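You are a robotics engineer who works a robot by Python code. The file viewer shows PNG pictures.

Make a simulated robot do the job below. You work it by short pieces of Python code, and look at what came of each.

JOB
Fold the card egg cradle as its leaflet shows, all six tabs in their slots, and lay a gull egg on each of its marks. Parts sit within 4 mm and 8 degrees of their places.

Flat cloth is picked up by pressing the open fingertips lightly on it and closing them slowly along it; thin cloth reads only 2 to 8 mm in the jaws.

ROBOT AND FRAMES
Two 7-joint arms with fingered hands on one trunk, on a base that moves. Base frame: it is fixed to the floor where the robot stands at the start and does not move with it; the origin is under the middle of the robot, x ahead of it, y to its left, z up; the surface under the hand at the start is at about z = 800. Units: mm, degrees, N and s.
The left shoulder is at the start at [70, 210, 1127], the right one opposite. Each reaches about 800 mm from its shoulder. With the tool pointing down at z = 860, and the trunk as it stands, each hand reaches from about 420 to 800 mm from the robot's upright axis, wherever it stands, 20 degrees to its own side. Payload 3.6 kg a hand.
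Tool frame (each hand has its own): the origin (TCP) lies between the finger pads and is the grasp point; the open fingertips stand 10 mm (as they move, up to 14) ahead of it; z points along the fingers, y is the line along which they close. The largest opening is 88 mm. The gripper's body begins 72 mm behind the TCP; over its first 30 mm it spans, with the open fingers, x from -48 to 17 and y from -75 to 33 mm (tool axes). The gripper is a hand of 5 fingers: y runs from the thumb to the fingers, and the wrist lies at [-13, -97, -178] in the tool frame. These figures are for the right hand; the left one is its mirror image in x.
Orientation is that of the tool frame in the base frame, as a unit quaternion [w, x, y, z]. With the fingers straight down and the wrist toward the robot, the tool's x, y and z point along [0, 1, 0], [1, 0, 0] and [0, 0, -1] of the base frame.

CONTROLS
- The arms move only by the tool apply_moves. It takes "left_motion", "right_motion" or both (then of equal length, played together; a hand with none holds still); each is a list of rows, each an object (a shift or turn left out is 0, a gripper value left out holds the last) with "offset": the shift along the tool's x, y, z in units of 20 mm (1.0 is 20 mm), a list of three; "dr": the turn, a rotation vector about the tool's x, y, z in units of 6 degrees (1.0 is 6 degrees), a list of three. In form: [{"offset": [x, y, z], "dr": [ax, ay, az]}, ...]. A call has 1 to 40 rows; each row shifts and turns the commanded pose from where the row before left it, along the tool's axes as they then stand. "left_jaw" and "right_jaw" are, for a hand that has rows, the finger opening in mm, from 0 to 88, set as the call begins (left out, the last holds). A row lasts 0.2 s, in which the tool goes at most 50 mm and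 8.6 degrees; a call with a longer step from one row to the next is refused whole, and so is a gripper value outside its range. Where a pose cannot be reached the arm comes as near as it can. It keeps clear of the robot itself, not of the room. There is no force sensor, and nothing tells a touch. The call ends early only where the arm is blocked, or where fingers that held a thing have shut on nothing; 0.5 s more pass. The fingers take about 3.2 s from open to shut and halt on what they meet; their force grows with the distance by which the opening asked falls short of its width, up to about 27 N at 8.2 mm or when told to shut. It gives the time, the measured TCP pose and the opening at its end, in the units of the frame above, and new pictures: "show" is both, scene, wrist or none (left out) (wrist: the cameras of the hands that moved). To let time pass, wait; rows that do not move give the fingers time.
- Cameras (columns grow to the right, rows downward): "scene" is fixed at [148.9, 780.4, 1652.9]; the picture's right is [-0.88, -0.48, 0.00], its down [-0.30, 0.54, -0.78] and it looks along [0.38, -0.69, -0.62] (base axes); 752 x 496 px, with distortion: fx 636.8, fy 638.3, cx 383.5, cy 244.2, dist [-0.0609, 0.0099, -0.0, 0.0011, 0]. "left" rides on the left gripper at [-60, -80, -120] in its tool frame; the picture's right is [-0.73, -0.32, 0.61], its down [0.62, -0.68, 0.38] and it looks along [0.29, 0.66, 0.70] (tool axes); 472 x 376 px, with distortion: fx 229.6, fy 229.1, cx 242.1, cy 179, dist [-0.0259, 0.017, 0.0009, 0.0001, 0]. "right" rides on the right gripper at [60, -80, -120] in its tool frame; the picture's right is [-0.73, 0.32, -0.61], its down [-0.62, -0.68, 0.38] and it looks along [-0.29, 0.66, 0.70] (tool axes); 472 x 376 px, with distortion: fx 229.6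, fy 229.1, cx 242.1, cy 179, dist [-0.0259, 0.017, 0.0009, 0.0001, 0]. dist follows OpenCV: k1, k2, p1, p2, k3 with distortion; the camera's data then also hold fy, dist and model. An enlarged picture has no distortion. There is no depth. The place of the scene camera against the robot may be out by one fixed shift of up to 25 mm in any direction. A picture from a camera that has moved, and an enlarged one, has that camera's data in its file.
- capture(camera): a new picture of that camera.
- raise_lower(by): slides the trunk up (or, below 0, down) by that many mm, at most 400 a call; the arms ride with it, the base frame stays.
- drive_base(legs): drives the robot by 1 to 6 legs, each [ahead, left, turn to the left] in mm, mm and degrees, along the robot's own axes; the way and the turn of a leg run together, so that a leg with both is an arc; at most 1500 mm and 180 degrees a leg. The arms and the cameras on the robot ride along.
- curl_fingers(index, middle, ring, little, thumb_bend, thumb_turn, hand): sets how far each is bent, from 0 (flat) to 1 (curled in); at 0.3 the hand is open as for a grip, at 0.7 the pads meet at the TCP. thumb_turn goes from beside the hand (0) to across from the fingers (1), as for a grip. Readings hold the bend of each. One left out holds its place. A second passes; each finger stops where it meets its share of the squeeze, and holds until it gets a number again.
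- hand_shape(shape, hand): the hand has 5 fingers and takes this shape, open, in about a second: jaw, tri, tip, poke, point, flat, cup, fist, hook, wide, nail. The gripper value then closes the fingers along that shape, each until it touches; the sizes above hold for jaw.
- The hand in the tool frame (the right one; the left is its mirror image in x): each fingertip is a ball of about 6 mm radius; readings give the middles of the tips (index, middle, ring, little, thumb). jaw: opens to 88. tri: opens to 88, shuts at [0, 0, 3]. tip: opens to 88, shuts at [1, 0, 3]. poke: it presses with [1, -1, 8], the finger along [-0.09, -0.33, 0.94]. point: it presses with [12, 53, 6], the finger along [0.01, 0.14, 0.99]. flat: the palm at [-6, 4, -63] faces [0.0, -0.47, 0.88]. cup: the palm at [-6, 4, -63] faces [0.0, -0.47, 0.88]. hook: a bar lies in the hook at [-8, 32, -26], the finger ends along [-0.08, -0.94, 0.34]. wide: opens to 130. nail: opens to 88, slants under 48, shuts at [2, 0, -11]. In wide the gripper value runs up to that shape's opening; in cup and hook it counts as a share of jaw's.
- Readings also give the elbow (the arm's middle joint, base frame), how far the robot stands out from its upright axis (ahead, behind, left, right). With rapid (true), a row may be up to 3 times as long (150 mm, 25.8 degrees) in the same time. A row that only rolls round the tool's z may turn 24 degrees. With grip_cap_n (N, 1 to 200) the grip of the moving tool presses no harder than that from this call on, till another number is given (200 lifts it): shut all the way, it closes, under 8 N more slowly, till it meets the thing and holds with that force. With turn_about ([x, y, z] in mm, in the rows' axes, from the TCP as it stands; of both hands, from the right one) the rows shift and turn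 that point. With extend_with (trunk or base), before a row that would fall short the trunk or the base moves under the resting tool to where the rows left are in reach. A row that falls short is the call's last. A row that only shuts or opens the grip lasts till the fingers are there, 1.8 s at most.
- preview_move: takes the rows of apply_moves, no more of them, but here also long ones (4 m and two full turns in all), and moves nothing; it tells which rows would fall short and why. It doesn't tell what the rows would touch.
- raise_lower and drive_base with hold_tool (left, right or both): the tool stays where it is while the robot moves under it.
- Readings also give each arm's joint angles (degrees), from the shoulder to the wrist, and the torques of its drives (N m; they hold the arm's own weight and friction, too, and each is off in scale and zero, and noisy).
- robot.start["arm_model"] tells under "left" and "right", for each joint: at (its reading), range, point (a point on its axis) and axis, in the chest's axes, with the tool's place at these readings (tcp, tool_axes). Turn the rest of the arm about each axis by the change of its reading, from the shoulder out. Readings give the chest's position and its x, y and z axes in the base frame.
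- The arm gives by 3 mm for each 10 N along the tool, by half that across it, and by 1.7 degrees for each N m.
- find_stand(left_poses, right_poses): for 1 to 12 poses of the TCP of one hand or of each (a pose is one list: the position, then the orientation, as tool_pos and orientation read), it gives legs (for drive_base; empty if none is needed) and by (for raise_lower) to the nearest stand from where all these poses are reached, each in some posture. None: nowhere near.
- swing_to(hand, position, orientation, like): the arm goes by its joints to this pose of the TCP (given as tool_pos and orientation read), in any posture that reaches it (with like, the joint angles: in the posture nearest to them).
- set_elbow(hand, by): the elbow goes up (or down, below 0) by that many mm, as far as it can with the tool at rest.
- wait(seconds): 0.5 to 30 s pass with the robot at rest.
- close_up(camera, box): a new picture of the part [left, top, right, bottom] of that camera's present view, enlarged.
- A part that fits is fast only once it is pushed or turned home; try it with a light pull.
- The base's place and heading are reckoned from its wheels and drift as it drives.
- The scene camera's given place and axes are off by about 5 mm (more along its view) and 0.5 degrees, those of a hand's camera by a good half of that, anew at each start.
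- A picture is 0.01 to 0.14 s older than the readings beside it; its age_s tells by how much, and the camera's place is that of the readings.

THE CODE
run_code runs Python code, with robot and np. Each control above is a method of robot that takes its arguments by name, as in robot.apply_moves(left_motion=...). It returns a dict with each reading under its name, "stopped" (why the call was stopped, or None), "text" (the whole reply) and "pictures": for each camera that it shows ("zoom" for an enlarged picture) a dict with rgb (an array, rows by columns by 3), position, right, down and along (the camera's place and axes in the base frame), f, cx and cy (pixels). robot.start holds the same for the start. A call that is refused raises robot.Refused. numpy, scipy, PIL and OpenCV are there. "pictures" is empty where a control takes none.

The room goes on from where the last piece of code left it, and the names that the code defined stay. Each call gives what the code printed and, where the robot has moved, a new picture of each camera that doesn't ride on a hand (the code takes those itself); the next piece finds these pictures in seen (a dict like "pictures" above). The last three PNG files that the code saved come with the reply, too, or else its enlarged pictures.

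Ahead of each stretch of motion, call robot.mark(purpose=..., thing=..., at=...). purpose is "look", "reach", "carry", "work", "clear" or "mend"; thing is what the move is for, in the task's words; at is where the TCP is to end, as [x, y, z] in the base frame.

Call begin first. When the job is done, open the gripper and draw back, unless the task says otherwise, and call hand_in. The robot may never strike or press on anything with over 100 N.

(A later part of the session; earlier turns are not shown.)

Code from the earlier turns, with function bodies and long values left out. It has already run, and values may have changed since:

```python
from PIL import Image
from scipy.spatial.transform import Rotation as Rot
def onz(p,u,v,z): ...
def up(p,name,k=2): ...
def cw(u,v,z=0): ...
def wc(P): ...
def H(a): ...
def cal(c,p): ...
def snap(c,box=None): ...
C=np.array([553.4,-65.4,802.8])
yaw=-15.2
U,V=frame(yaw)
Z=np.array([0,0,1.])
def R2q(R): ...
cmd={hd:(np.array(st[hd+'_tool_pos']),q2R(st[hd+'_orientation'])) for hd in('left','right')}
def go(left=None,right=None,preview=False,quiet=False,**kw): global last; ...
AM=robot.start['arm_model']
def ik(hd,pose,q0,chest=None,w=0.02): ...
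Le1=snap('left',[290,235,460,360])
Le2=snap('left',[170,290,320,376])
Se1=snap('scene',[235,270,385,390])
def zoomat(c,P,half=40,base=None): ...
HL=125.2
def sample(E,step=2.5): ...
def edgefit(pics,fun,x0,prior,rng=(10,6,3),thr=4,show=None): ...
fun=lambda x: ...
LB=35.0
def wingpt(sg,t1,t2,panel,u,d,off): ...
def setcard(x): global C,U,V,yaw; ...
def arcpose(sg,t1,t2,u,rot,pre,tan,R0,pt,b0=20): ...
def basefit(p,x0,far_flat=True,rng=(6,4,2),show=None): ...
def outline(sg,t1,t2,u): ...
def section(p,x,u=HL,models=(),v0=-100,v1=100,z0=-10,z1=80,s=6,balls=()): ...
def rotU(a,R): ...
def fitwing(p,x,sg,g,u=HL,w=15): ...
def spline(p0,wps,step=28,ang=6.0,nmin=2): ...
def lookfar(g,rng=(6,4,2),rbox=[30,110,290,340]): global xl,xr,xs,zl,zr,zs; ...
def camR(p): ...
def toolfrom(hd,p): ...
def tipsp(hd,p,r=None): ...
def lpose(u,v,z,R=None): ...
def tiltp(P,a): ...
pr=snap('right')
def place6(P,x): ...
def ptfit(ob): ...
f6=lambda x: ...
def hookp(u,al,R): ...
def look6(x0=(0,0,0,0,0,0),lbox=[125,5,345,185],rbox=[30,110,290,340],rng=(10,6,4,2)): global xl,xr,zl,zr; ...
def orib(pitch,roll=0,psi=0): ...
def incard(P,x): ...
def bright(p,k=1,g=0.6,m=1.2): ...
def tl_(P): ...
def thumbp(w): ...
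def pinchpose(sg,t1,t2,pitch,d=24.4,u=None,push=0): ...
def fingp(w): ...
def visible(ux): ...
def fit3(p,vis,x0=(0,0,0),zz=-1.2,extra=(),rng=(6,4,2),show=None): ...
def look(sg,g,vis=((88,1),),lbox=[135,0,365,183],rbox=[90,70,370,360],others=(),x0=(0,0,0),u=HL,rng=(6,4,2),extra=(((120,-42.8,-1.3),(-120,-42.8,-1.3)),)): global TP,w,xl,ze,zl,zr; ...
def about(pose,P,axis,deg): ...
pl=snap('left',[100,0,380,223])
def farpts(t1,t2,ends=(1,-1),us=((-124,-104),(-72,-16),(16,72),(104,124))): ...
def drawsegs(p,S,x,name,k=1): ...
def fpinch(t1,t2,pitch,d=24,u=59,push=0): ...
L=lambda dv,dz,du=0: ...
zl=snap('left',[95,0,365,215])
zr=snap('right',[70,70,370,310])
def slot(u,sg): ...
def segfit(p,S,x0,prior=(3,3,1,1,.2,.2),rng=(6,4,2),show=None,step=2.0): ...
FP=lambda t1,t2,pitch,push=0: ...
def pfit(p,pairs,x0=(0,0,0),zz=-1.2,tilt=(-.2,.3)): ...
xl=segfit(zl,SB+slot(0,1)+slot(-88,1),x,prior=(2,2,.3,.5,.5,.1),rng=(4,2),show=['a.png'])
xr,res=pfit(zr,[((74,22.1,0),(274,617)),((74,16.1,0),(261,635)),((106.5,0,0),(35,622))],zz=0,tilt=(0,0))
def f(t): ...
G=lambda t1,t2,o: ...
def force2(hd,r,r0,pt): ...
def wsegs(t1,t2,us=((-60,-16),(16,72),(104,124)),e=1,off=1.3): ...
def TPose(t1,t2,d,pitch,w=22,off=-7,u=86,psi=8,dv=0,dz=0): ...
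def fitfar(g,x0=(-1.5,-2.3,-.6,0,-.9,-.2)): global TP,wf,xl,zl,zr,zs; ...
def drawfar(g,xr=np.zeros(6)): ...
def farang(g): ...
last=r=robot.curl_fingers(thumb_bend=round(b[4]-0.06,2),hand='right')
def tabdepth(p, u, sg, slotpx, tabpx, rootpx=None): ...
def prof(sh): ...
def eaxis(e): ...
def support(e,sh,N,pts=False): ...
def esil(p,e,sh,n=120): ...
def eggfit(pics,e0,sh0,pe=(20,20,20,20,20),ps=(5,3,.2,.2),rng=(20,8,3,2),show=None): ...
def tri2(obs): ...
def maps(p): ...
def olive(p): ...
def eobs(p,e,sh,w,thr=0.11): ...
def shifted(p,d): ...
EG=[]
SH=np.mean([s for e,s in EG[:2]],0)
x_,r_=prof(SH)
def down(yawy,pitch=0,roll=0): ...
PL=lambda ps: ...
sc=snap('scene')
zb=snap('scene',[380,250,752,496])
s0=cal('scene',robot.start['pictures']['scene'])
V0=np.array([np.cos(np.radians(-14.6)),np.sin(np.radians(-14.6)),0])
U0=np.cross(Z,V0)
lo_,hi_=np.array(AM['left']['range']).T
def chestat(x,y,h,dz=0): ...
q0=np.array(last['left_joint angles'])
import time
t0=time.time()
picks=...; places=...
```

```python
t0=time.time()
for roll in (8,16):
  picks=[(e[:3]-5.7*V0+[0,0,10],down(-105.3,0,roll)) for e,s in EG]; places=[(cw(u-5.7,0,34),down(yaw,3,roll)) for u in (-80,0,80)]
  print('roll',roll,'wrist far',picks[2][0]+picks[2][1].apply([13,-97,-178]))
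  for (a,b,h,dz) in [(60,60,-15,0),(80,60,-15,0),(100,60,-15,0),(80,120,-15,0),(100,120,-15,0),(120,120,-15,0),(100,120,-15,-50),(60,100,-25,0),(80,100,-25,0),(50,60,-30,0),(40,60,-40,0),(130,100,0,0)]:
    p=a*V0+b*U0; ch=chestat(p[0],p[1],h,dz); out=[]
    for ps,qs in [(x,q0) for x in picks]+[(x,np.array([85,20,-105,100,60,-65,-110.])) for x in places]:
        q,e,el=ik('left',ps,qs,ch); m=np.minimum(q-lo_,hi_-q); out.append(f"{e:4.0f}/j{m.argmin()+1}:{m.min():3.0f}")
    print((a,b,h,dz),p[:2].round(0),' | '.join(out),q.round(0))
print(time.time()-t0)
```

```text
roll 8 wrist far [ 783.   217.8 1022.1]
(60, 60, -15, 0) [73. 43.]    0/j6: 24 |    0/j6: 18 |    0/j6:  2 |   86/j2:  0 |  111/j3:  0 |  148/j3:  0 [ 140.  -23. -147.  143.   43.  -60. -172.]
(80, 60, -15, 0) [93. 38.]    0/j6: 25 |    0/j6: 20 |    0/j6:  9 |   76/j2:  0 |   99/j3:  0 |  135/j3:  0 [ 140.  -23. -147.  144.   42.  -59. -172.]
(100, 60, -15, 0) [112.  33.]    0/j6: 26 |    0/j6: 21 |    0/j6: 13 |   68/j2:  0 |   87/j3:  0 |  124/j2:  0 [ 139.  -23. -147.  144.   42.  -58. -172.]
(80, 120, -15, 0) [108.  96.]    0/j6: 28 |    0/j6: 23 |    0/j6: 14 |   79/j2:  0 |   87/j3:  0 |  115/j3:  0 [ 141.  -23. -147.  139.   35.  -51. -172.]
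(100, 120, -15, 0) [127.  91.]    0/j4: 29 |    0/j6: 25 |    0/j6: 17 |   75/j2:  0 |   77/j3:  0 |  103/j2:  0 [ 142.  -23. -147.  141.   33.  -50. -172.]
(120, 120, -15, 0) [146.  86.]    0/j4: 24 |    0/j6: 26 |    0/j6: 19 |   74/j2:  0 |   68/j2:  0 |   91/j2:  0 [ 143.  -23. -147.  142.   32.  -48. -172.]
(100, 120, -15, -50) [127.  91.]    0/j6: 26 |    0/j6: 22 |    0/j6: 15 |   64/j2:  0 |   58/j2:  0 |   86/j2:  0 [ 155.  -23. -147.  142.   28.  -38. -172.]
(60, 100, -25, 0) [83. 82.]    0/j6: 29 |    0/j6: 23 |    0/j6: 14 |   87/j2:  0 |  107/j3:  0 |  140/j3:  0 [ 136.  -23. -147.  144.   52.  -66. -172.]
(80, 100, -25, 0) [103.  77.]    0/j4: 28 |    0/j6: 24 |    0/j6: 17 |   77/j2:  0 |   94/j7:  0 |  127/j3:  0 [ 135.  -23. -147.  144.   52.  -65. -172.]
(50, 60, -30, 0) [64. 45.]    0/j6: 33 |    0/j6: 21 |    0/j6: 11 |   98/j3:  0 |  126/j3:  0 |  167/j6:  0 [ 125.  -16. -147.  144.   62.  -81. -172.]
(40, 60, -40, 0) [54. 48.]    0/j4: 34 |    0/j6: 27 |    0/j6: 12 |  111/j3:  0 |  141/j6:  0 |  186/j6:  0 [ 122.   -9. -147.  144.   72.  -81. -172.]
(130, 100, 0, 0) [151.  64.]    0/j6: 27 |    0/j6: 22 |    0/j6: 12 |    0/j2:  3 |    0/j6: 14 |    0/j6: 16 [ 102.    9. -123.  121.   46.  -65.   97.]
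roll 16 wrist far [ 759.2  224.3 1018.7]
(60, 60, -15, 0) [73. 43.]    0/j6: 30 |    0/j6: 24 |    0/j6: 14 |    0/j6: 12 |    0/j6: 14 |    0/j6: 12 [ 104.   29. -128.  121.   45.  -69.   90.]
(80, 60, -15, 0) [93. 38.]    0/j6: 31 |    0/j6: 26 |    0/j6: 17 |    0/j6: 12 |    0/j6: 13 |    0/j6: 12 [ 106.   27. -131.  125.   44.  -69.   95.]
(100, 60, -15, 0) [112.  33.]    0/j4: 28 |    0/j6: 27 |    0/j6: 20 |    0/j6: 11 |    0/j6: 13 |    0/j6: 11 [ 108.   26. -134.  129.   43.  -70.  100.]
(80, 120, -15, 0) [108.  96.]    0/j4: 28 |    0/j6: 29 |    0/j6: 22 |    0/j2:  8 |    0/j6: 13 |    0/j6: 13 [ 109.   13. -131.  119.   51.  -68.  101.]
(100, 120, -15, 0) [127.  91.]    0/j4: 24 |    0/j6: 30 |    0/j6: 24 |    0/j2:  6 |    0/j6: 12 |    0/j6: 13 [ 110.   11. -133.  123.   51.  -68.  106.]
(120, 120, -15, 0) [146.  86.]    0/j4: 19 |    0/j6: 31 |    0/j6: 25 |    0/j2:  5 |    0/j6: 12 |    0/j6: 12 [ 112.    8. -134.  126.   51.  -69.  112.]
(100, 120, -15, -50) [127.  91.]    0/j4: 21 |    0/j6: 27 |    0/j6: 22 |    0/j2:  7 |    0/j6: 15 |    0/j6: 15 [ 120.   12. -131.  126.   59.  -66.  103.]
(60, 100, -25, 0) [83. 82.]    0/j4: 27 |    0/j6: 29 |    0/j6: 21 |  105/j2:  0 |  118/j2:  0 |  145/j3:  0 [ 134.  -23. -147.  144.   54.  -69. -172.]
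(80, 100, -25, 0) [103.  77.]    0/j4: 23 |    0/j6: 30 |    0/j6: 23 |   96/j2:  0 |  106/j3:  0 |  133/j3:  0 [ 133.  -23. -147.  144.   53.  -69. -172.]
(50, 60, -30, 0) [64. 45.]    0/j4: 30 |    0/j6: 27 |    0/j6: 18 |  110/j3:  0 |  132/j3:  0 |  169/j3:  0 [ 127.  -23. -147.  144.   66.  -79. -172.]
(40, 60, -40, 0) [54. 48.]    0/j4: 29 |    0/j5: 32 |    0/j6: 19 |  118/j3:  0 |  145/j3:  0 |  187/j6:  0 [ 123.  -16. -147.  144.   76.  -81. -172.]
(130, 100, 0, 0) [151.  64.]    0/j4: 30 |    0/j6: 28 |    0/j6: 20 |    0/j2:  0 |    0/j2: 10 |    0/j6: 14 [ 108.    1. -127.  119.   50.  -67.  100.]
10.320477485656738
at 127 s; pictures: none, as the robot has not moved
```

```python
qp=np.array([104,20,-128,115,45,-69,100.]); qk=np.array([85,30,-105,80,110,-55,-40.])
for roll in (0,5,10):
  picks=[(e[:3]-5.7*V0+[0,0,10],down(-105.3,0,roll)) for e,s in EG]; places=[(cw(u-5.7,0,34),down(yaw,2,roll)) for u in (-80,0,80)]
  print('roll',roll)
  for (a,b,h,dz) in [(100,60,-15,0),(125,60,-15,0),(80,120,-15,0),(110,110,-15,0),(140,110,-15,0),(80,100,-25,0),(110,80,-25,0),(70,60,-35,0)]:
    p=a*V0+b*U0; ch=chestat(p[0],p[1],h,dz); out=[];Q=[]
    for ps,qs in [(x,qk) for x in picks]+[(x,qp) for x in places]+[((x[0]+60*Z,x[1]),qp) for x in places[::2]]:
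        q,e,el=ik('left',ps,qs,ch); m=np.minimum(q-lo_,hi_-q); out.append(f"{e:2.0f}/j{m.argmin()+1}:{m.min():3.0f}");Q.append(q.round(0).astype(int).tolist())
    print((a,b,h,dz),'|'.join(out),Q[2],Q[5])
```

```text
roll 0
(100, 60, -15, 0)  0/j6: 21| 0/j6: 15| 0/j6:  3| 0/j6: 14| 0/j6: 14| 0/j4: 13| 0/j6: 17| 0/j4: 10 [80, 33, -92, 38, 129, -78, -93] [88, 47, -112, 131, 37, -67, 86]
(125, 60, -15, 0)  0/j6: 22| 0/j6: 17| 0/j6:  8| 0/j6: 13| 0/j4: 11| 0/j4:  8| 0/j4: 15| 0/j4:  5 [80, 41, -93, 53, 128, -73, -87] [90, 48, -115, 136, 34, -69, 90]
(80, 120, -15, 0)  0/j6: 24| 0/j6: 18| 0/j6:  3| 0/j6: 15| 0/j6: 16| 0/j6: 16| 0/j6: 17| 0/j6: 18 [79, 23, -89, 30, 125, -78, -90] [94, 32, -117, 123, 41, -65, 94]
(110, 110, -15, 0)  0/j6: 24| 0/j6: 19| 0/j6: 10| 0/j6: 13| 0/j6: 14| 0/j6: 14| 0/j6: 17| 0/j4: 11 [79, 34, -91, 51, 125, -71, -83] [96, 33, -120, 129, 38, -67, 100]
(140, 110, -15, 0)  0/j6: 26| 0/j6: 21| 0/j6: 14| 0/j6: 12| 0/j6: 13| 0/j4:  9| 0/j6: 16| 0/j4:  5 [79, 41, -91, 65, 123, -67, -77] [99, 31, -125, 135, 36, -69, 107]
(80, 100, -25, 0)  0/j6: 24| 0/j6: 18| 0/j6:  9| 0/j6: 14| 0/j6: 12| 0/j6: 11| 0/j6: 17| 0/j4:  8 [78, 47, -90, 51, 127, -72, -85] [90, 51, -115, 132, 36, -70, 93]
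(110, 80, -25, 0)  0/j6: 26| 0/j6: 19| 0/j6: 11| 0/j6: 12| 0/j4:  8| 0/j4:  5| 0/j4: 13| 0/j4:  1 [77, 55, -90, 63, 126, -70, -83] [88, 57, -115, 139, 32, -72, 93]
(70, 60, -35, 0)  0/j6: 30| 0/j6: 17| 0/j6:  7| 0/j6:  9| 0/j4:  5| 0/j4:  4| 0/j4:  8| 0/j4:  1 [75, 64, -88, 54, 130, -74, -91] [65, 78, -90, 140, 32, -69, 81]
roll 5
(100, 60, -15, 0)  0/j6: 24| 0/j6: 19| 0/j6:  9| 0/j6: 13| 0/j6: 13| 0/j6: 12| 0/j6: 17| 0/j4: 10 [78, 38, -89, 48, 125, -72, -91] [95, 42, -120, 131, 37, -69, 90]
(125, 60, -15, 0)  0/j6: 25| 0/j6: 21| 0/j6: 13| 0/j6: 12| 0/j6: 12| 0/j4:  8| 0/j6: 16| 0/j4:  5 [78, 45, -89, 61, 123, -68, -86] [98, 41, -124, 136, 35, -71, 96]
(80, 120, -15, 0)  0/j6: 27| 0/j6: 21| 0/j6: 11| 0/j6: 13| 0/j6: 15| 0/j6: 15| 0/j6: 16| 0/j6: 17 [78, 29, -87, 43, 122, -70, -87] [100, 26, -123, 122, 43, -66, 98]
(110, 110, -15, 0)  0/j6: 27| 0/j6: 23| 0/j6: 15| 0/j6: 12| 0/j6: 14| 0/j6: 13| 0/j6: 16| 0/j4: 12 [78, 38, -88, 59, 120, -66, -82] [102, 27, -126, 129, 41, -68, 104]
(140, 110, -15, 0)  0/j4: 23| 0/j6: 24| 0/j6: 18| 0/j6: 11| 0/j6: 12| 0/j4: 10| 0/j2: 14| 0/j4:  6 [76, 45, -87, 71, 118, -63, -77] [106, 23, -130, 134, 40, -70, 112]
(80, 100, -25, 0)  0/j6: 29| 0/j6: 22| 0/j6: 14| 0/j6: 13| 0/j6: 12| 0/j6: 10| 0/j6: 16| 0/j4:  9 [75, 51, -85, 59, 122, -67, -84] [98, 45, -123, 132, 38, -71, 97]
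(110, 80, -25, 0)  0/j4: 25| 0/j6: 23| 0/j6: 16| 0/j6: 12| 0/j4: 10| 0/j4:  5| 0/j4: 15| 0/j4:  1 [74, 58, -84, 69, 121, -65, -83] [98, 50, -125, 139, 34, -74, 99]
(70, 60, -35, 0)  0/j4: 31| 0/j6: 22| 0/j6: 12| 0/j6: 10| 0/j6:  5| 0/j4:  4| 0/j4: 10| 0/j4:  0 [70, 68, -81, 61, 126, -69, -90] [77, 74, -102, 140, 32, -75, 83]
roll 10
(100, 60, -15, 0)  0/j6: 28| 0/j6: 23| 0/j6: 15| 0/j6: 12| 0/j6: 13| 0/j6: 11| 0/j6: 16| 0/j4: 10 [76, 42, -85, 56, 121, -66, -90] [102, 35, -127, 130, 39, -70, 95]
(125, 60, -15, 0)  0/j4: 26| 0/j6: 24| 0/j6: 17| 0/j6: 11| 0/j6: 12| 0/j4:  9| 0/j6: 15| 0/j4:  5 [75, 48, -84, 67, 119, -64, -86] [105, 33, -131, 135, 37, -72, 102]
(80, 120, -15, 0)  0/j6: 30| 0/j6: 25| 0/j6: 16| 0/j6: 12| 0/j6: 14| 0/j6: 14| 0/j2: 13| 0/j6: 16 [76, 34, -83, 52, 117, -65, -86] [104, 20, -127, 121, 46, -67, 101]
(110, 110, -15, 0)  0/j4: 26| 0/j6: 26| 0/j6: 19| 0/j6: 11| 0/j6: 13| 0/j6: 12| 0/j2: 13| 0/j4: 13 [75, 42, -84, 65, 116, -62, -81] [107, 20, -131, 128, 44, -69, 107]
(140, 110, -15, 0)  0/j4: 19| 0/j6: 28| 0/j6: 22| 0/j2:  8| 0/j6: 12| 0/j4: 11| 0/j2: 10| 0/j4:  7 [73, 47, -83, 76, 113, -59, -76] [110, 15, -134, 133, 43, -70, 116]
(80, 100, -25, 0)  0/j4: 26| 0/j6: 26| 0/j6: 18| 0/j6: 13| 0/j6: 12| 0/j6:  9| 0/j6: 15| 0/j4:  9 [72, 54, -80, 65, 118, -63, -84] [105, 38, -131, 131, 40, -72, 102]
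(110, 80, -25, 0)  0/j4: 22| 0/j6: 27| 0/j6: 20| 0/j6: 12| 0/j3: 10| 0/j4:  6| 0/j6: 15| 0/j4:  2 [69, 61, -79, 75, 117, -61, -82] [106, 41, -134, 138, 37, -75, 106]
(70, 60, -35, 0)  0/j4: 28| 0/j6: 28| 0/j6: 16| 0/j3:  9| 0/j6:  6| 0/j6:  2| 0/j4: 11| 0/j4:  0 [63, 71, -72, 67, 122, -65, -90] [88, 69, -115, 140, 32, -79, 86]
at 127 s; pictures: none, as the robot has not moved
```

```python
r0=cmd['right']; l0=cmd['left']
RE=down(-105.3,0,5)
rp=spline(r0,[(r0[0]+6*V+6*Z,r0[1]),(r0[0]+4*V+50*Z-8*U,r0[1]),(np.array([555,-110,945.]),down(8,0,3)),(np.array([500,-280,990.]),down(40,0,0))],step=42,ang=7)
lw=[(l0[0]+12*Z-1.5*U+1*V,l0[1]),(l0[0]+70*Z+2*U,l0[1]),(EG[0][0][:3]-5.7*V0+[0,0,70],RE)]
lp=[l0]*3+spline(l0,lw,step=28)
n=max(len(lp),len(rp)); print(len(lp),len(rp)); lp+=[lp[-1]]*(n-len(lp)); rp+=[rp[-1]]*(n-len(rp))
for a,b in zip(lp,rp): print(wc(a[0]),wc(b[0]))
go(left=lp,right=rp,preview=True)
```

```text
10 12
[155.3 -13.4  -8.3] [88.5 34.4 18.9]
[155.3 -13.4  -8.3] [85.1 35.  38.7]
[155.3 -13.4  -8.3] [76.2 33.5 73.3]
[154.  -12.6  -0.7] [54.1 38.3 96.2]
[154.2 -12.5  17.1] [ 19.1  48.7 115.9]
[155.8 -13.   46.7] [-22.   60.9 132.5]
[160.1 -14.5  69.4] [-60.7  70.7 146.9]
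[176.7 -21.1  85.7] [-98.6  78.6 159.6]
[198.8 -30.   96.4] [-135.8   85.6  170.2]
[216.7 -37.3 101.5] [-170.3   91.5  178.1]
[216.7 -37.3 101.5] [-200.    96.2  183.6]
[216.7 -37.3 101.5] [-222.8   99.7  186.8]
every row is in reach
left fingertips at the last pose, as now bent (base frame): [[563.0, 125.0, 904.0], [593.0, 177.0, 953.0], [606.0, 176.0, 959.0], [615.0, 173.0, 963.0], [565.0, 151.0, 925.0]]
right fingertips at the last pose, as now bent (base frame): [[508.0, -266.0, 987.0], [516.0, -279.0, 988.0], [523.0, -290.0, 990.0], [531.0, -299.0, 1001.0], [485.0, -292.0, 990.0]]
at 127 s; pictures: scene
```

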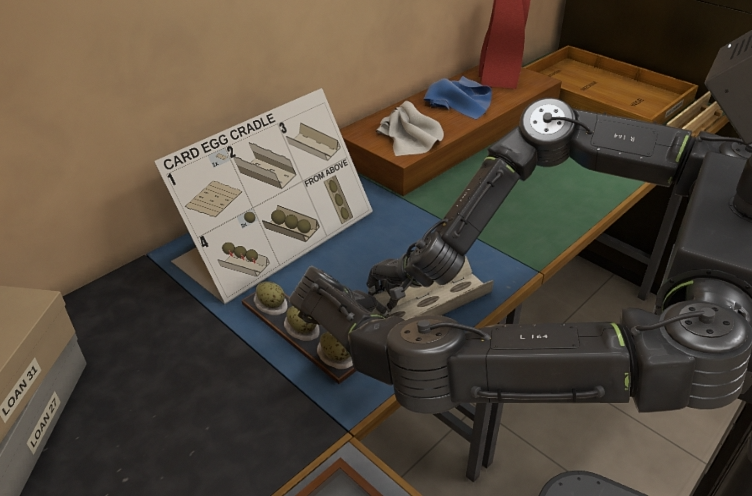

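```python
robot.mark(purpose='clear',thing='card egg cradle',at=rp[-1][0].tolist())
r=go(right=rp[:3],right_jaw=27)
z1=zoomat('left',place6([0,17,0],xl[0])[0],20); Image.fromarray(bright(z1,2,.7,1.2)).save('a.png')
Image.fromarray(bright(snap('right',[100,170,358,376]),2,.7,1.2)).save('b.png')
```

```text
t 128.7 stopped None
left tcp(card) [151.5 -12.    0.5] err [-3.8  1.4  8.8] rot err [-2.42, -0.35, -0.27] w 0.2
   q [80.4, 27.1, -102.9, 57.9, 133.5, -58.7, -81.8] tau [6.0, 2.7, -3.07, -2.2, -2.96, 0.01, -0.47]
right tcp(card) [74.9 34.5 73.1] err [-1.3  1.  -0.2] rot err [-0.24, -0.0, 0.26] w 26.0
   q [101.0, 6.0, -120.0, 88.1, 56.9, -70.7, 117.0] tau [16.35, 0.74, 4.89, -0.43, -0.42, -0.24, 0.04]
at 129 s; pictures: scene, a.png, b.png
```

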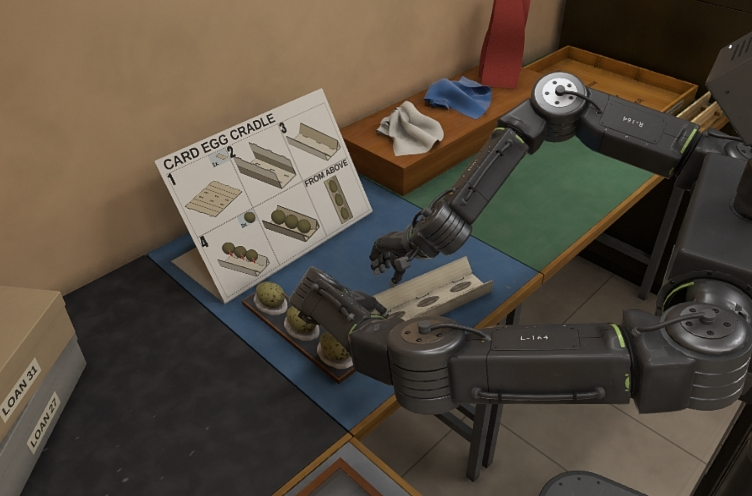

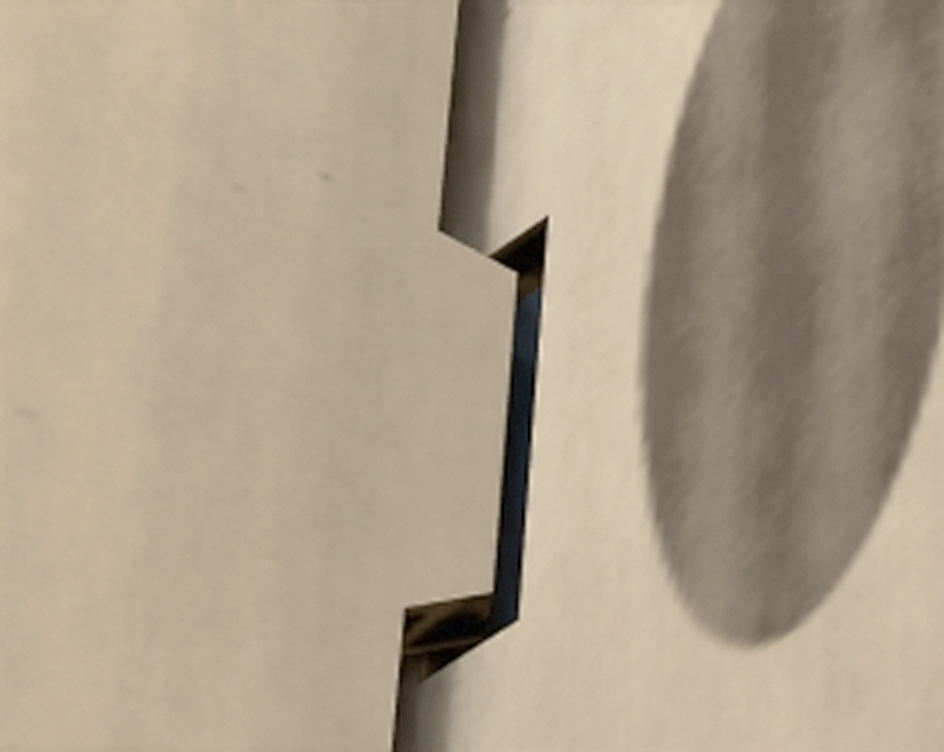

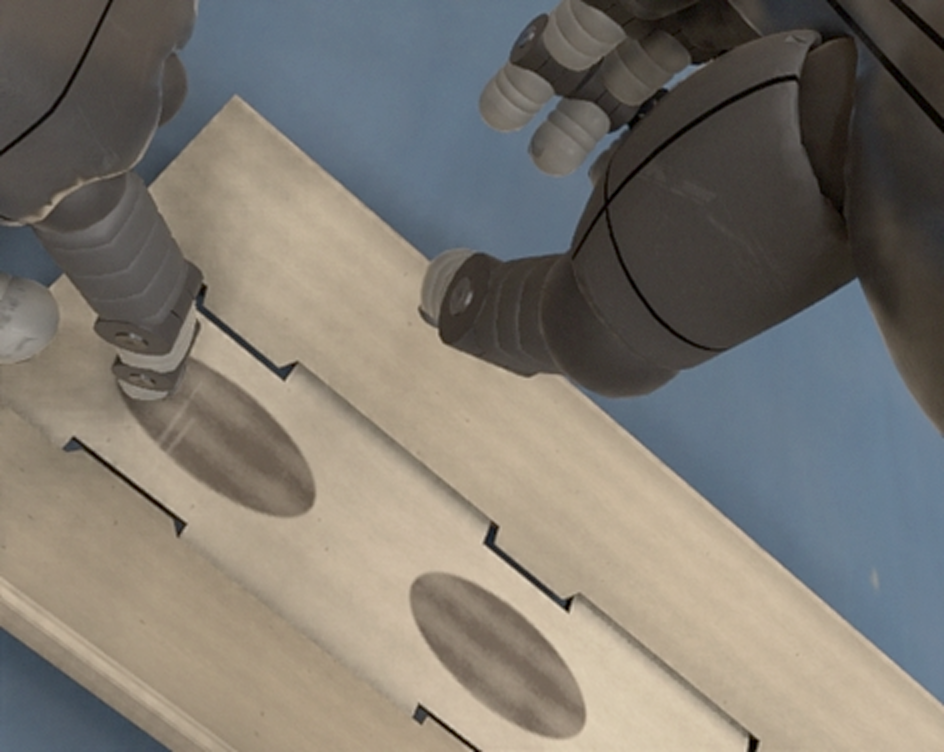

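```python
robot.mark(purpose='reach',thing='first gull egg',at=(EG[0][0][:3]-5.7*V0+[0,0,11]).tolist())
r=go(left=lp[3:],right=rp[3:])
last=r=robot.hand_shape(shape='tri',hand='left'); print(r['left_fingertips'],r['left_bend'],r['left_gripper_width'])
pl=snap('left'); pr=snap('right')
up(pl,'a.png'); up(pr,'b.png')
```

```text
Traceback (most recent call last):
  File "code127", line 2, in <module>
    r=go(left=lp[3:],right=rp[3:])
  File "code15", line 37, in go
    r=robot.apply_moves(**a,**kw)
Refused: row 2 steps farther than a row can; nothing moved
at 129 s; pictures: scene
```

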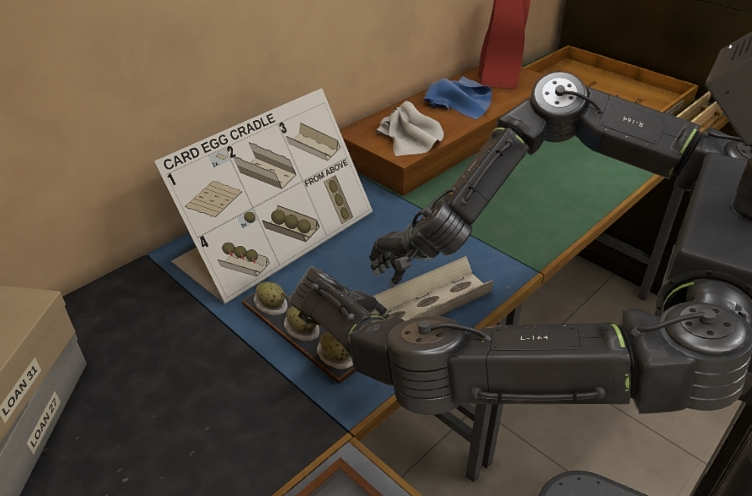

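```python
def steps(p0,ps):
    a=[p0]+list(ps); return max(np.linalg.norm(y[0]-x[0]) for x,y in zip(a,a[1:])),max(np.degrees((x[1].inv()*y[1]).magnitude()) for x,y in zip(a,a[1:]))
def smooth(p0,wps,step=35,ang=7,nmin=2):
    while True:
        ps=spline(p0,wps,step,ang,nmin); d,a=steps(p0,ps)
        if d<48 and a<8.3: return ps
        nmin=len(ps)+1
rp=smooth(cmd['right'],[(np.array([555,-110,945.]),down(8,0,3)),(np.array([500,-280,990.]),down(40,0,0))],step=42)
lp=smooth(cmd['left'],lw,step=28,nmin=len(rp)); print(len(lp),len(rp))
robot.mark(purpose='reach',thing='first gull egg',at=(EG[0][0][:3]-5.7*V0+[0,0,11]).tolist())
r=go(left=lp,right=rp)
last=r=robot.hand_shape(shape='tri',hand='left'); print(r['left_fingertips'],r['left_bend'],r['left_gripper_width'])
pl=snap('left'); pr=snap('right')
up(pl,'a.png'); up(pr,'b.png')
```

```text
10 10
t 132.2 stopped None
left tcp(card) [216.3 -37.2 101.8] err [-0.4  0.   0.3] rot err [-0.23, 0.12, -0.12] w 80.6
   q [91.1, 35.9, -101.0, 62.4, 133.1, -72.5, -89.8] tau [15.32, -0.51, 5.29, -0.47, 0.38, 0.15, -0.04]
right tcp(card) [-223.1   98.9  188.6] err [-0.3 -0.8  1.8] rot err [0.15, 0.31, 0.31] w 27.8
   q [121.4, 73.1, -118.6, 110.9, 102.0, -51.5, -5.4] tau [9.93, -4.76, 6.55, 0.43, 0.06, 0.5, 0.11]
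[[-7.1, 47.5, 2.8], [7.6, 47.2, 3.3], [20.9, -6.7, -48.2], [30.1, -8.2, -52.3], [-1.6, -46.5, 2.2]] [0.31, 0.33, 0.96, 0.97, 0.32, 0.97] 81.8
at 133 s; pictures: scene, a.png, b.png
```

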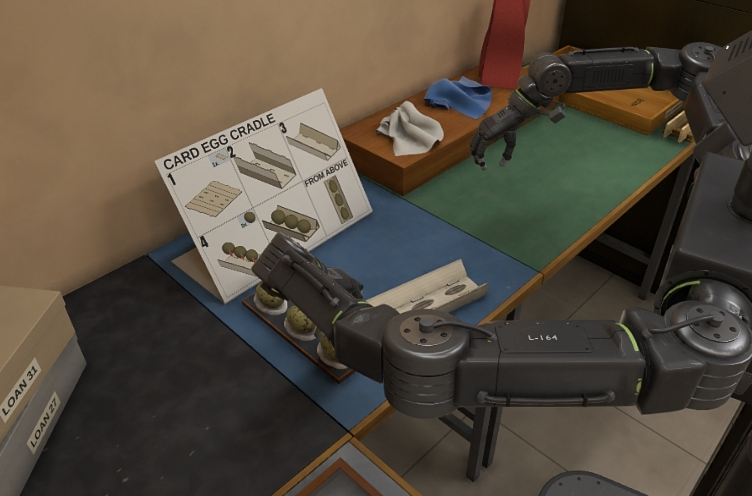

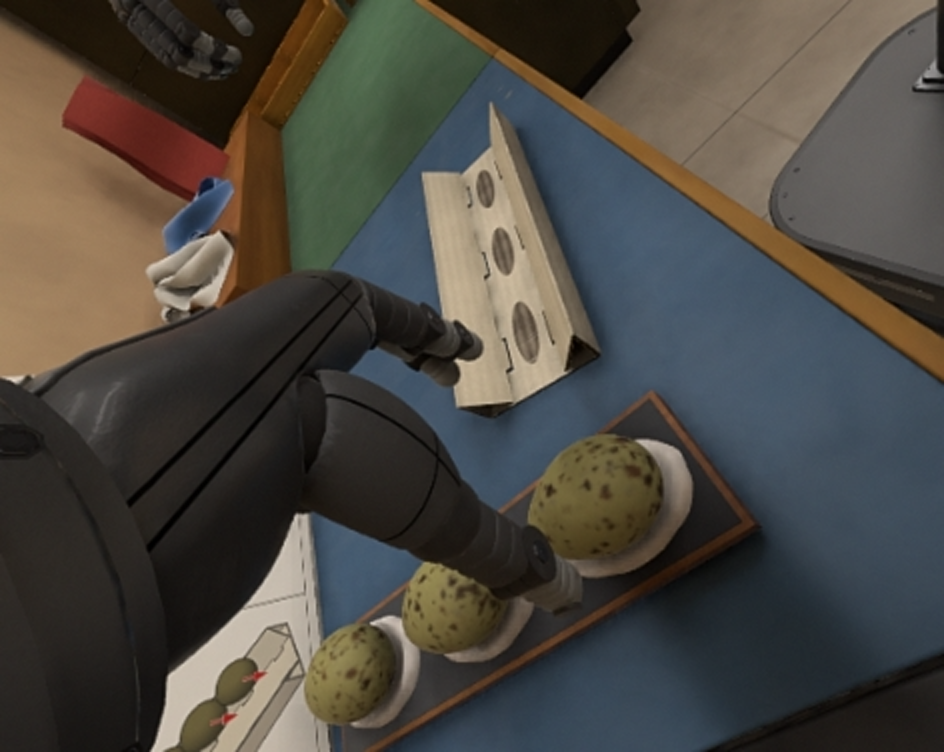

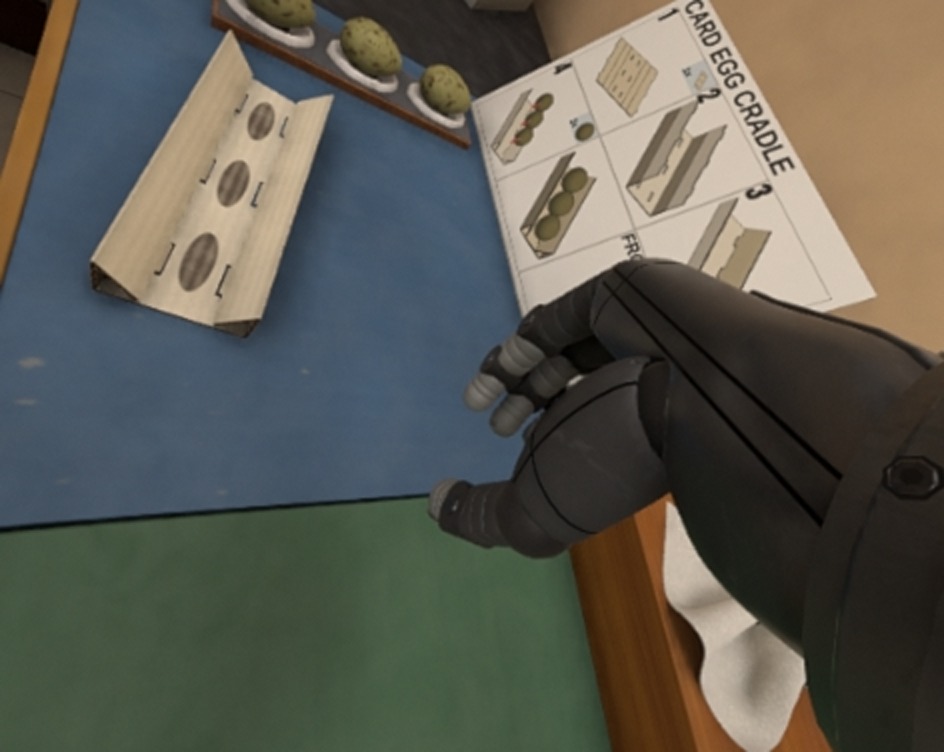

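```python
def cradlepts(marks=(-80,0,80),slots=((-88,1),(0,1),(88,1),(-88,-1),(0,-1),(88,-1)),ends=(1,-1),ea=26.5,eb=9.5,mu=80):
    t=np.linspace(0,2*np.pi,48,endpoint=False);P=[];T=[]
    for u in marks:
        P.append(np.stack([u*mu/80+ea*np.cos(t),eb*np.sin(t),0*t],1)); d=np.stack([-ea*np.sin(t),eb*np.cos(t),0*t],1);T.append(d/np.linalg.norm(d,axis=1)[:,None])
    S=[((e*HL,-17,0),(e*HL,17,0)) for e in ends]
    for e in ends:
        for sg,w in ((1,(86.3,144.2)),(-1,(88.3,142.7))): S.append((wingpt(sg,*w,2,e*HL,6,-1.3),wingpt(sg,*w,2,e*HL,LB-2,-1.3)))
    if S: a,b=sample(S,3);P.append(a);T.append(b)
    return np.vstack(P),np.vstack(T)
def cradlefit(p,x0,prior=(5,5,3,3,.3,.3),rng=(10,6,3,2),show=None,**kw):
    P,T=cradlepts(**kw)
    x,m,n=edgefit([p],lambda x:(place6(P,x),place6(P+T,x)),x0,prior,rng=rng,show=show); print(np.round(x,2).tolist(),round(m,2),n); return x
xa,res=pfit(pl,[((-80,0,0),(485,189)),((0,0,0),(502,252)),((80,0,0),(525,332))],zz=-1,tilt=(0,0));print(xa,res)
xb,res=pfit(pr,[((-80,0,0),(198,261)),((0,0,0),(234,183)),((80,0,0),(261,121))],zz=0,tilt=(0,0));print(xb,res)
zl=snap('left',[140,40,360,215]); zr=snap('right',[0,5,215,176])
xa=cradlefit(zl,xa,ends=(-1,),show=['a.png']); xb=cradlefit(zr,xb,ends=(1,),show=['b.png'])
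for p,x,e in ((zl,xa,-1),(zr,xb,1)):
    def fun(y):
        P,T=cradlepts(ends=(e,),ea=y[6],eb=y[7],mu=y[8]); return place6(P,y[:6]),place6(P+T,y[:6])
    print(edgefit([p],fun,np.r_[x,26.5,9.5,80],(5,5,1,3,.3,.3,2,2,2),rng=(4,2)))
ze=zoomat('left',EG[0][0][:3],55); SH=np.array([68.8,22.9,.195,-.06])
e1,_=eggfit([ze],EG[0][0],SH,pe=(20,20,20,5,0),ps=(0,0,0,0),show=['c.png'])
e1b,_=eggfit([ze],e1,SH,pe=(20,20,20,5,5),ps=(0,0,0,0),rng=(3,2))
```

```text
Traceback (most recent call last):
  File "code129", line 13, in <module>
    xa,res=pfit(pl,[((-80,0,0),(485,189)),((0,0,0),(502,252)),((80,0,0),(525,332))],zz=-1,tilt=(0,0));print(xa,res)
           ~~~~^^^^^^^^^^^^^^^^^^^^^^^^^^^^^^^^^^^^^^^^^^^^^^^^^^^^^^^^^^^^^^^^^^^^^^^^^^^^^^^^^^^^^^
  File "code98", line 3, in pfit
    P=np.array([a for a,b in pairs],float);Q=np.array([H(b) for a,b in pairs])
                                                       ~^^^
  File "code12", line 8, in H
    def H(a): return np.array([h(a[0]),h(a[1])])
                               ~^^^^^^
TypeError: 'int' object is not callable
at 133 s; pictures: none, as the robot has not moved
```

```python
def H(a): return (np.array(a,float)+.5)/2-.5
xa,res=pfit(pl,[((-80,0,0),(485,189)),((0,0,0),(502,252)),((80,0,0),(525,332))],zz=-1,tilt=(0,0));print(xa,res)
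xb,res=pfit(pr,[((-80,0,0),(198,261)),((0,0,0),(234,183)),((80,0,0),(261,121))],zz=0,tilt=(0,0));print(xb,res)
zl=snap('left',[140,40,360,215]); zr=snap('right',[0,5,215,176])
xa=cradlefit(zl,xa,ends=(-1,),show=['a.png']); xb=cradlefit(zr,xb,ends=(1,),show=['b.png'])
for p,x,e in ((zl,xa,-1),(zr,xb,1)):
    def fun(y):
        P,T=cradlepts(ends=(e,),ea=y[6],eb=y[7],mu=y[8]); return place6(P,y[:6]),place6(P+T,y[:6])
    print(edgefit([p],fun,np.r_[x,26.5,9.5,80],(5,5,1,3,.3,.3,2,2,2),rng=(4,2)))
ze=zoomat('left',EG[0][0][:3],55); SH=np.array([68.8,22.9,.195,-.06])
e1,_=eggfit([ze],EG[0][0],SH,pe=(20,20,20,5,0),ps=(0,0,0,0),show=['c.png'])
e1b,_=eggfit([ze],e1,SH,pe=(20,20,20,5,5),ps=(0,0,0,0),rng=(3,2))
```

```text
[12.1 -5.5 -1.   0.2  0.   0. ] [-0.1  0.1  0.1 -0.3 -0.   0.2]
[16.5 -3.4  0.  -0.2  0.   0. ] [ 0.2 -0.  -0.3 -0.   0.1  0.1]
[6.72, -3.74, -5.22, -0.26, -0.2, 0.53] 0.23 177
[22.2, -3.46, -6.1, -0.1, 0.16, -1.02] 0.21 177
(array([ 8.5, -4.7, -3.5, -0. ,  0.1,  0.2, 26.1,  9.3, 80.5]), 0.039366856638155784, 180)
(array([18. , -3.2, -1.1, -0. ,  0.2, -0.1, 26. ,  9.3, 80.3]), 0.05045542326648709, 180)
[593.81, 171.0, 833.29, -15.67, -3.89, 68.8, 22.9, 0.2, -0.06] n [70] res 0.04
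[593.74, 171.13, 833.55, -15.99, -4.5, 68.8, 22.9, 0.2, -0.06] n [69] res 0.037
at 133 s; pictures: a.png, b.png, c.png
```

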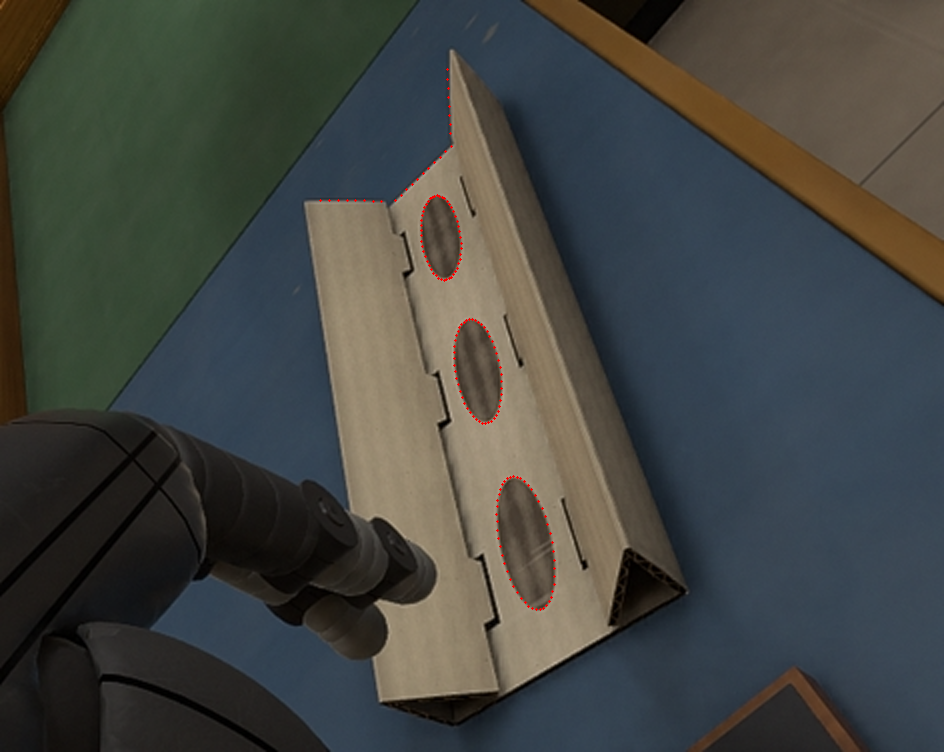

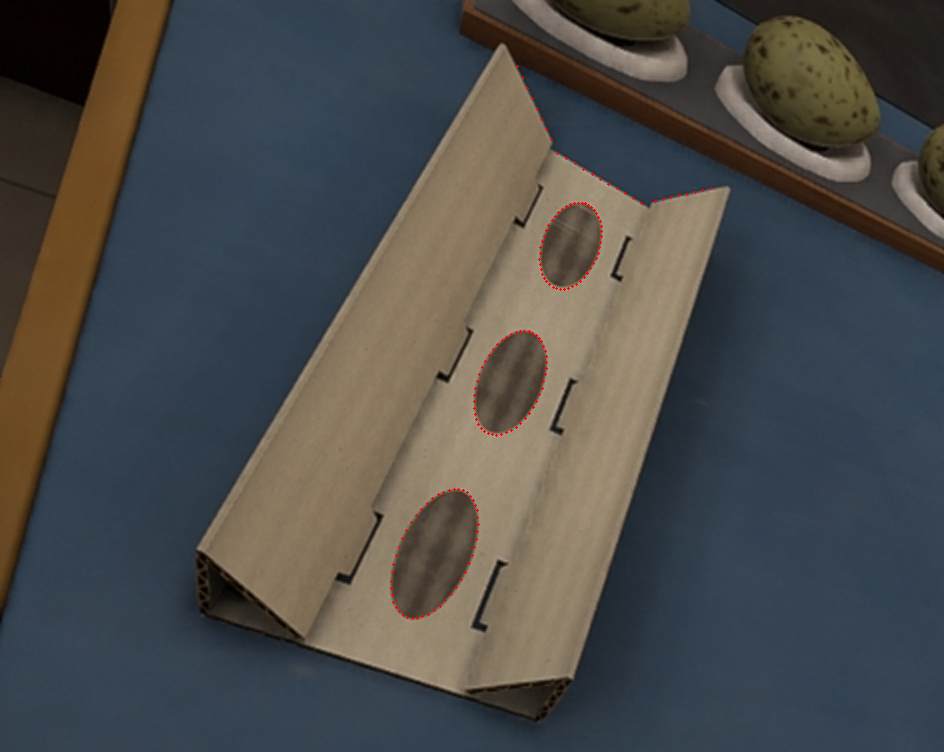

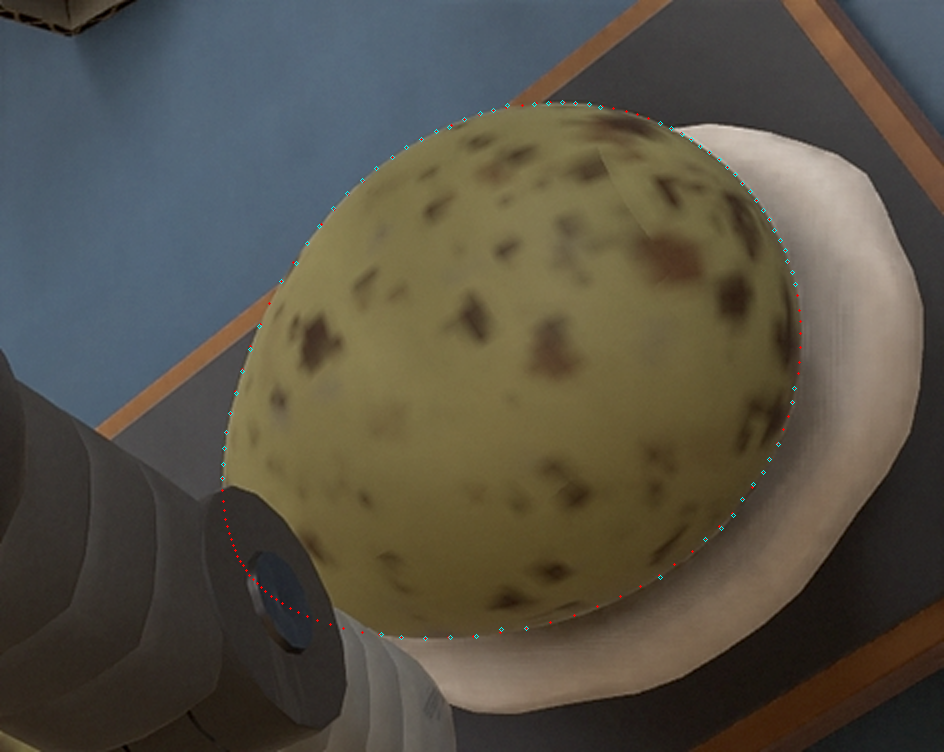

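```python
def cradlepts(marks=(-80,0,80),ends=(1,-1),ea=26.0,eb=9.3,mu=80.2):
    t=np.linspace(0,2*np.pi,48,endpoint=False);P=[];T=[]
    for u in marks:
        P.append(np.stack([u*mu/80+ea*np.cos(t),eb*np.sin(t),0*t],1)); d=np.stack([-ea*np.sin(t),eb*np.cos(t),0*t],1);T.append(d/np.linalg.norm(d,axis=1)[:,None])
    S=[((e*HL,-17,0),(e*HL,17,0)) for e in ends]
    for e in ends:
        for sg,w in ((1,(86.3,144.2)),(-1,(88.3,142.7))): S.append((wingpt(sg,*w,2,e*HL,6,-1.3),wingpt(sg,*w,2,e*HL,LB-2,-1.3)))
    if S: a,b=sample(S,3);P.append(a);T.append(b)
    return np.vstack(P),np.vstack(T)
setcard([15.5,-3.4,0,-0.05]); print(C,yaw)
print('start',onz(s0,*H((835,573)),803.2),onz(s0,*H((781,612)),803.2))
zs=snap('scene',[350,220,510,325]); xs=cradlefit(zs,[-1,0,0,0,0,0],prior=(5,5,.01,3,.005,.005),marks=(0,-80),ends=(-1,),show=['a.png'])
xa=cradlefit(zl,[-4,-2,-1.5,0,0,.2],prior=(5,5,.01,3,.1,.1),ends=(-1,)); xa=cradlefit(zl,xa,ends=(-1,));xb=cradlefit(zr,[1,0,0,0,0,0],ends=(1,))
Image.fromarray(bright(zoomat('right',cw(0,0,0),30),2,.8,1.2)).save('b.png')
Image.fromarray(bright(snap('scene',[195,150,385,300]),2,.8,1.2)).save('c.png')
```

```text
[522.2 -21.3 803.2] -28.349999999999998
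start [555.1 -65.4 803.2] [575.6  10.3 803.2]
[-1.2, -0.27, -0.0, 0.23, 0.0, -0.0] 0.02 120
[-4.71, -2.41, -1.5, 0.18, 0.0, -0.15] 0.01 177
[-5.67, -1.94, -2.37, 0.09, 0.04, 0.01] 0.01 177
[2.01, 0.21, -0.59, 0.01, 0.04, -0.06] 0.0 177
at 133 s; pictures: a.png, b.png, c.png
```

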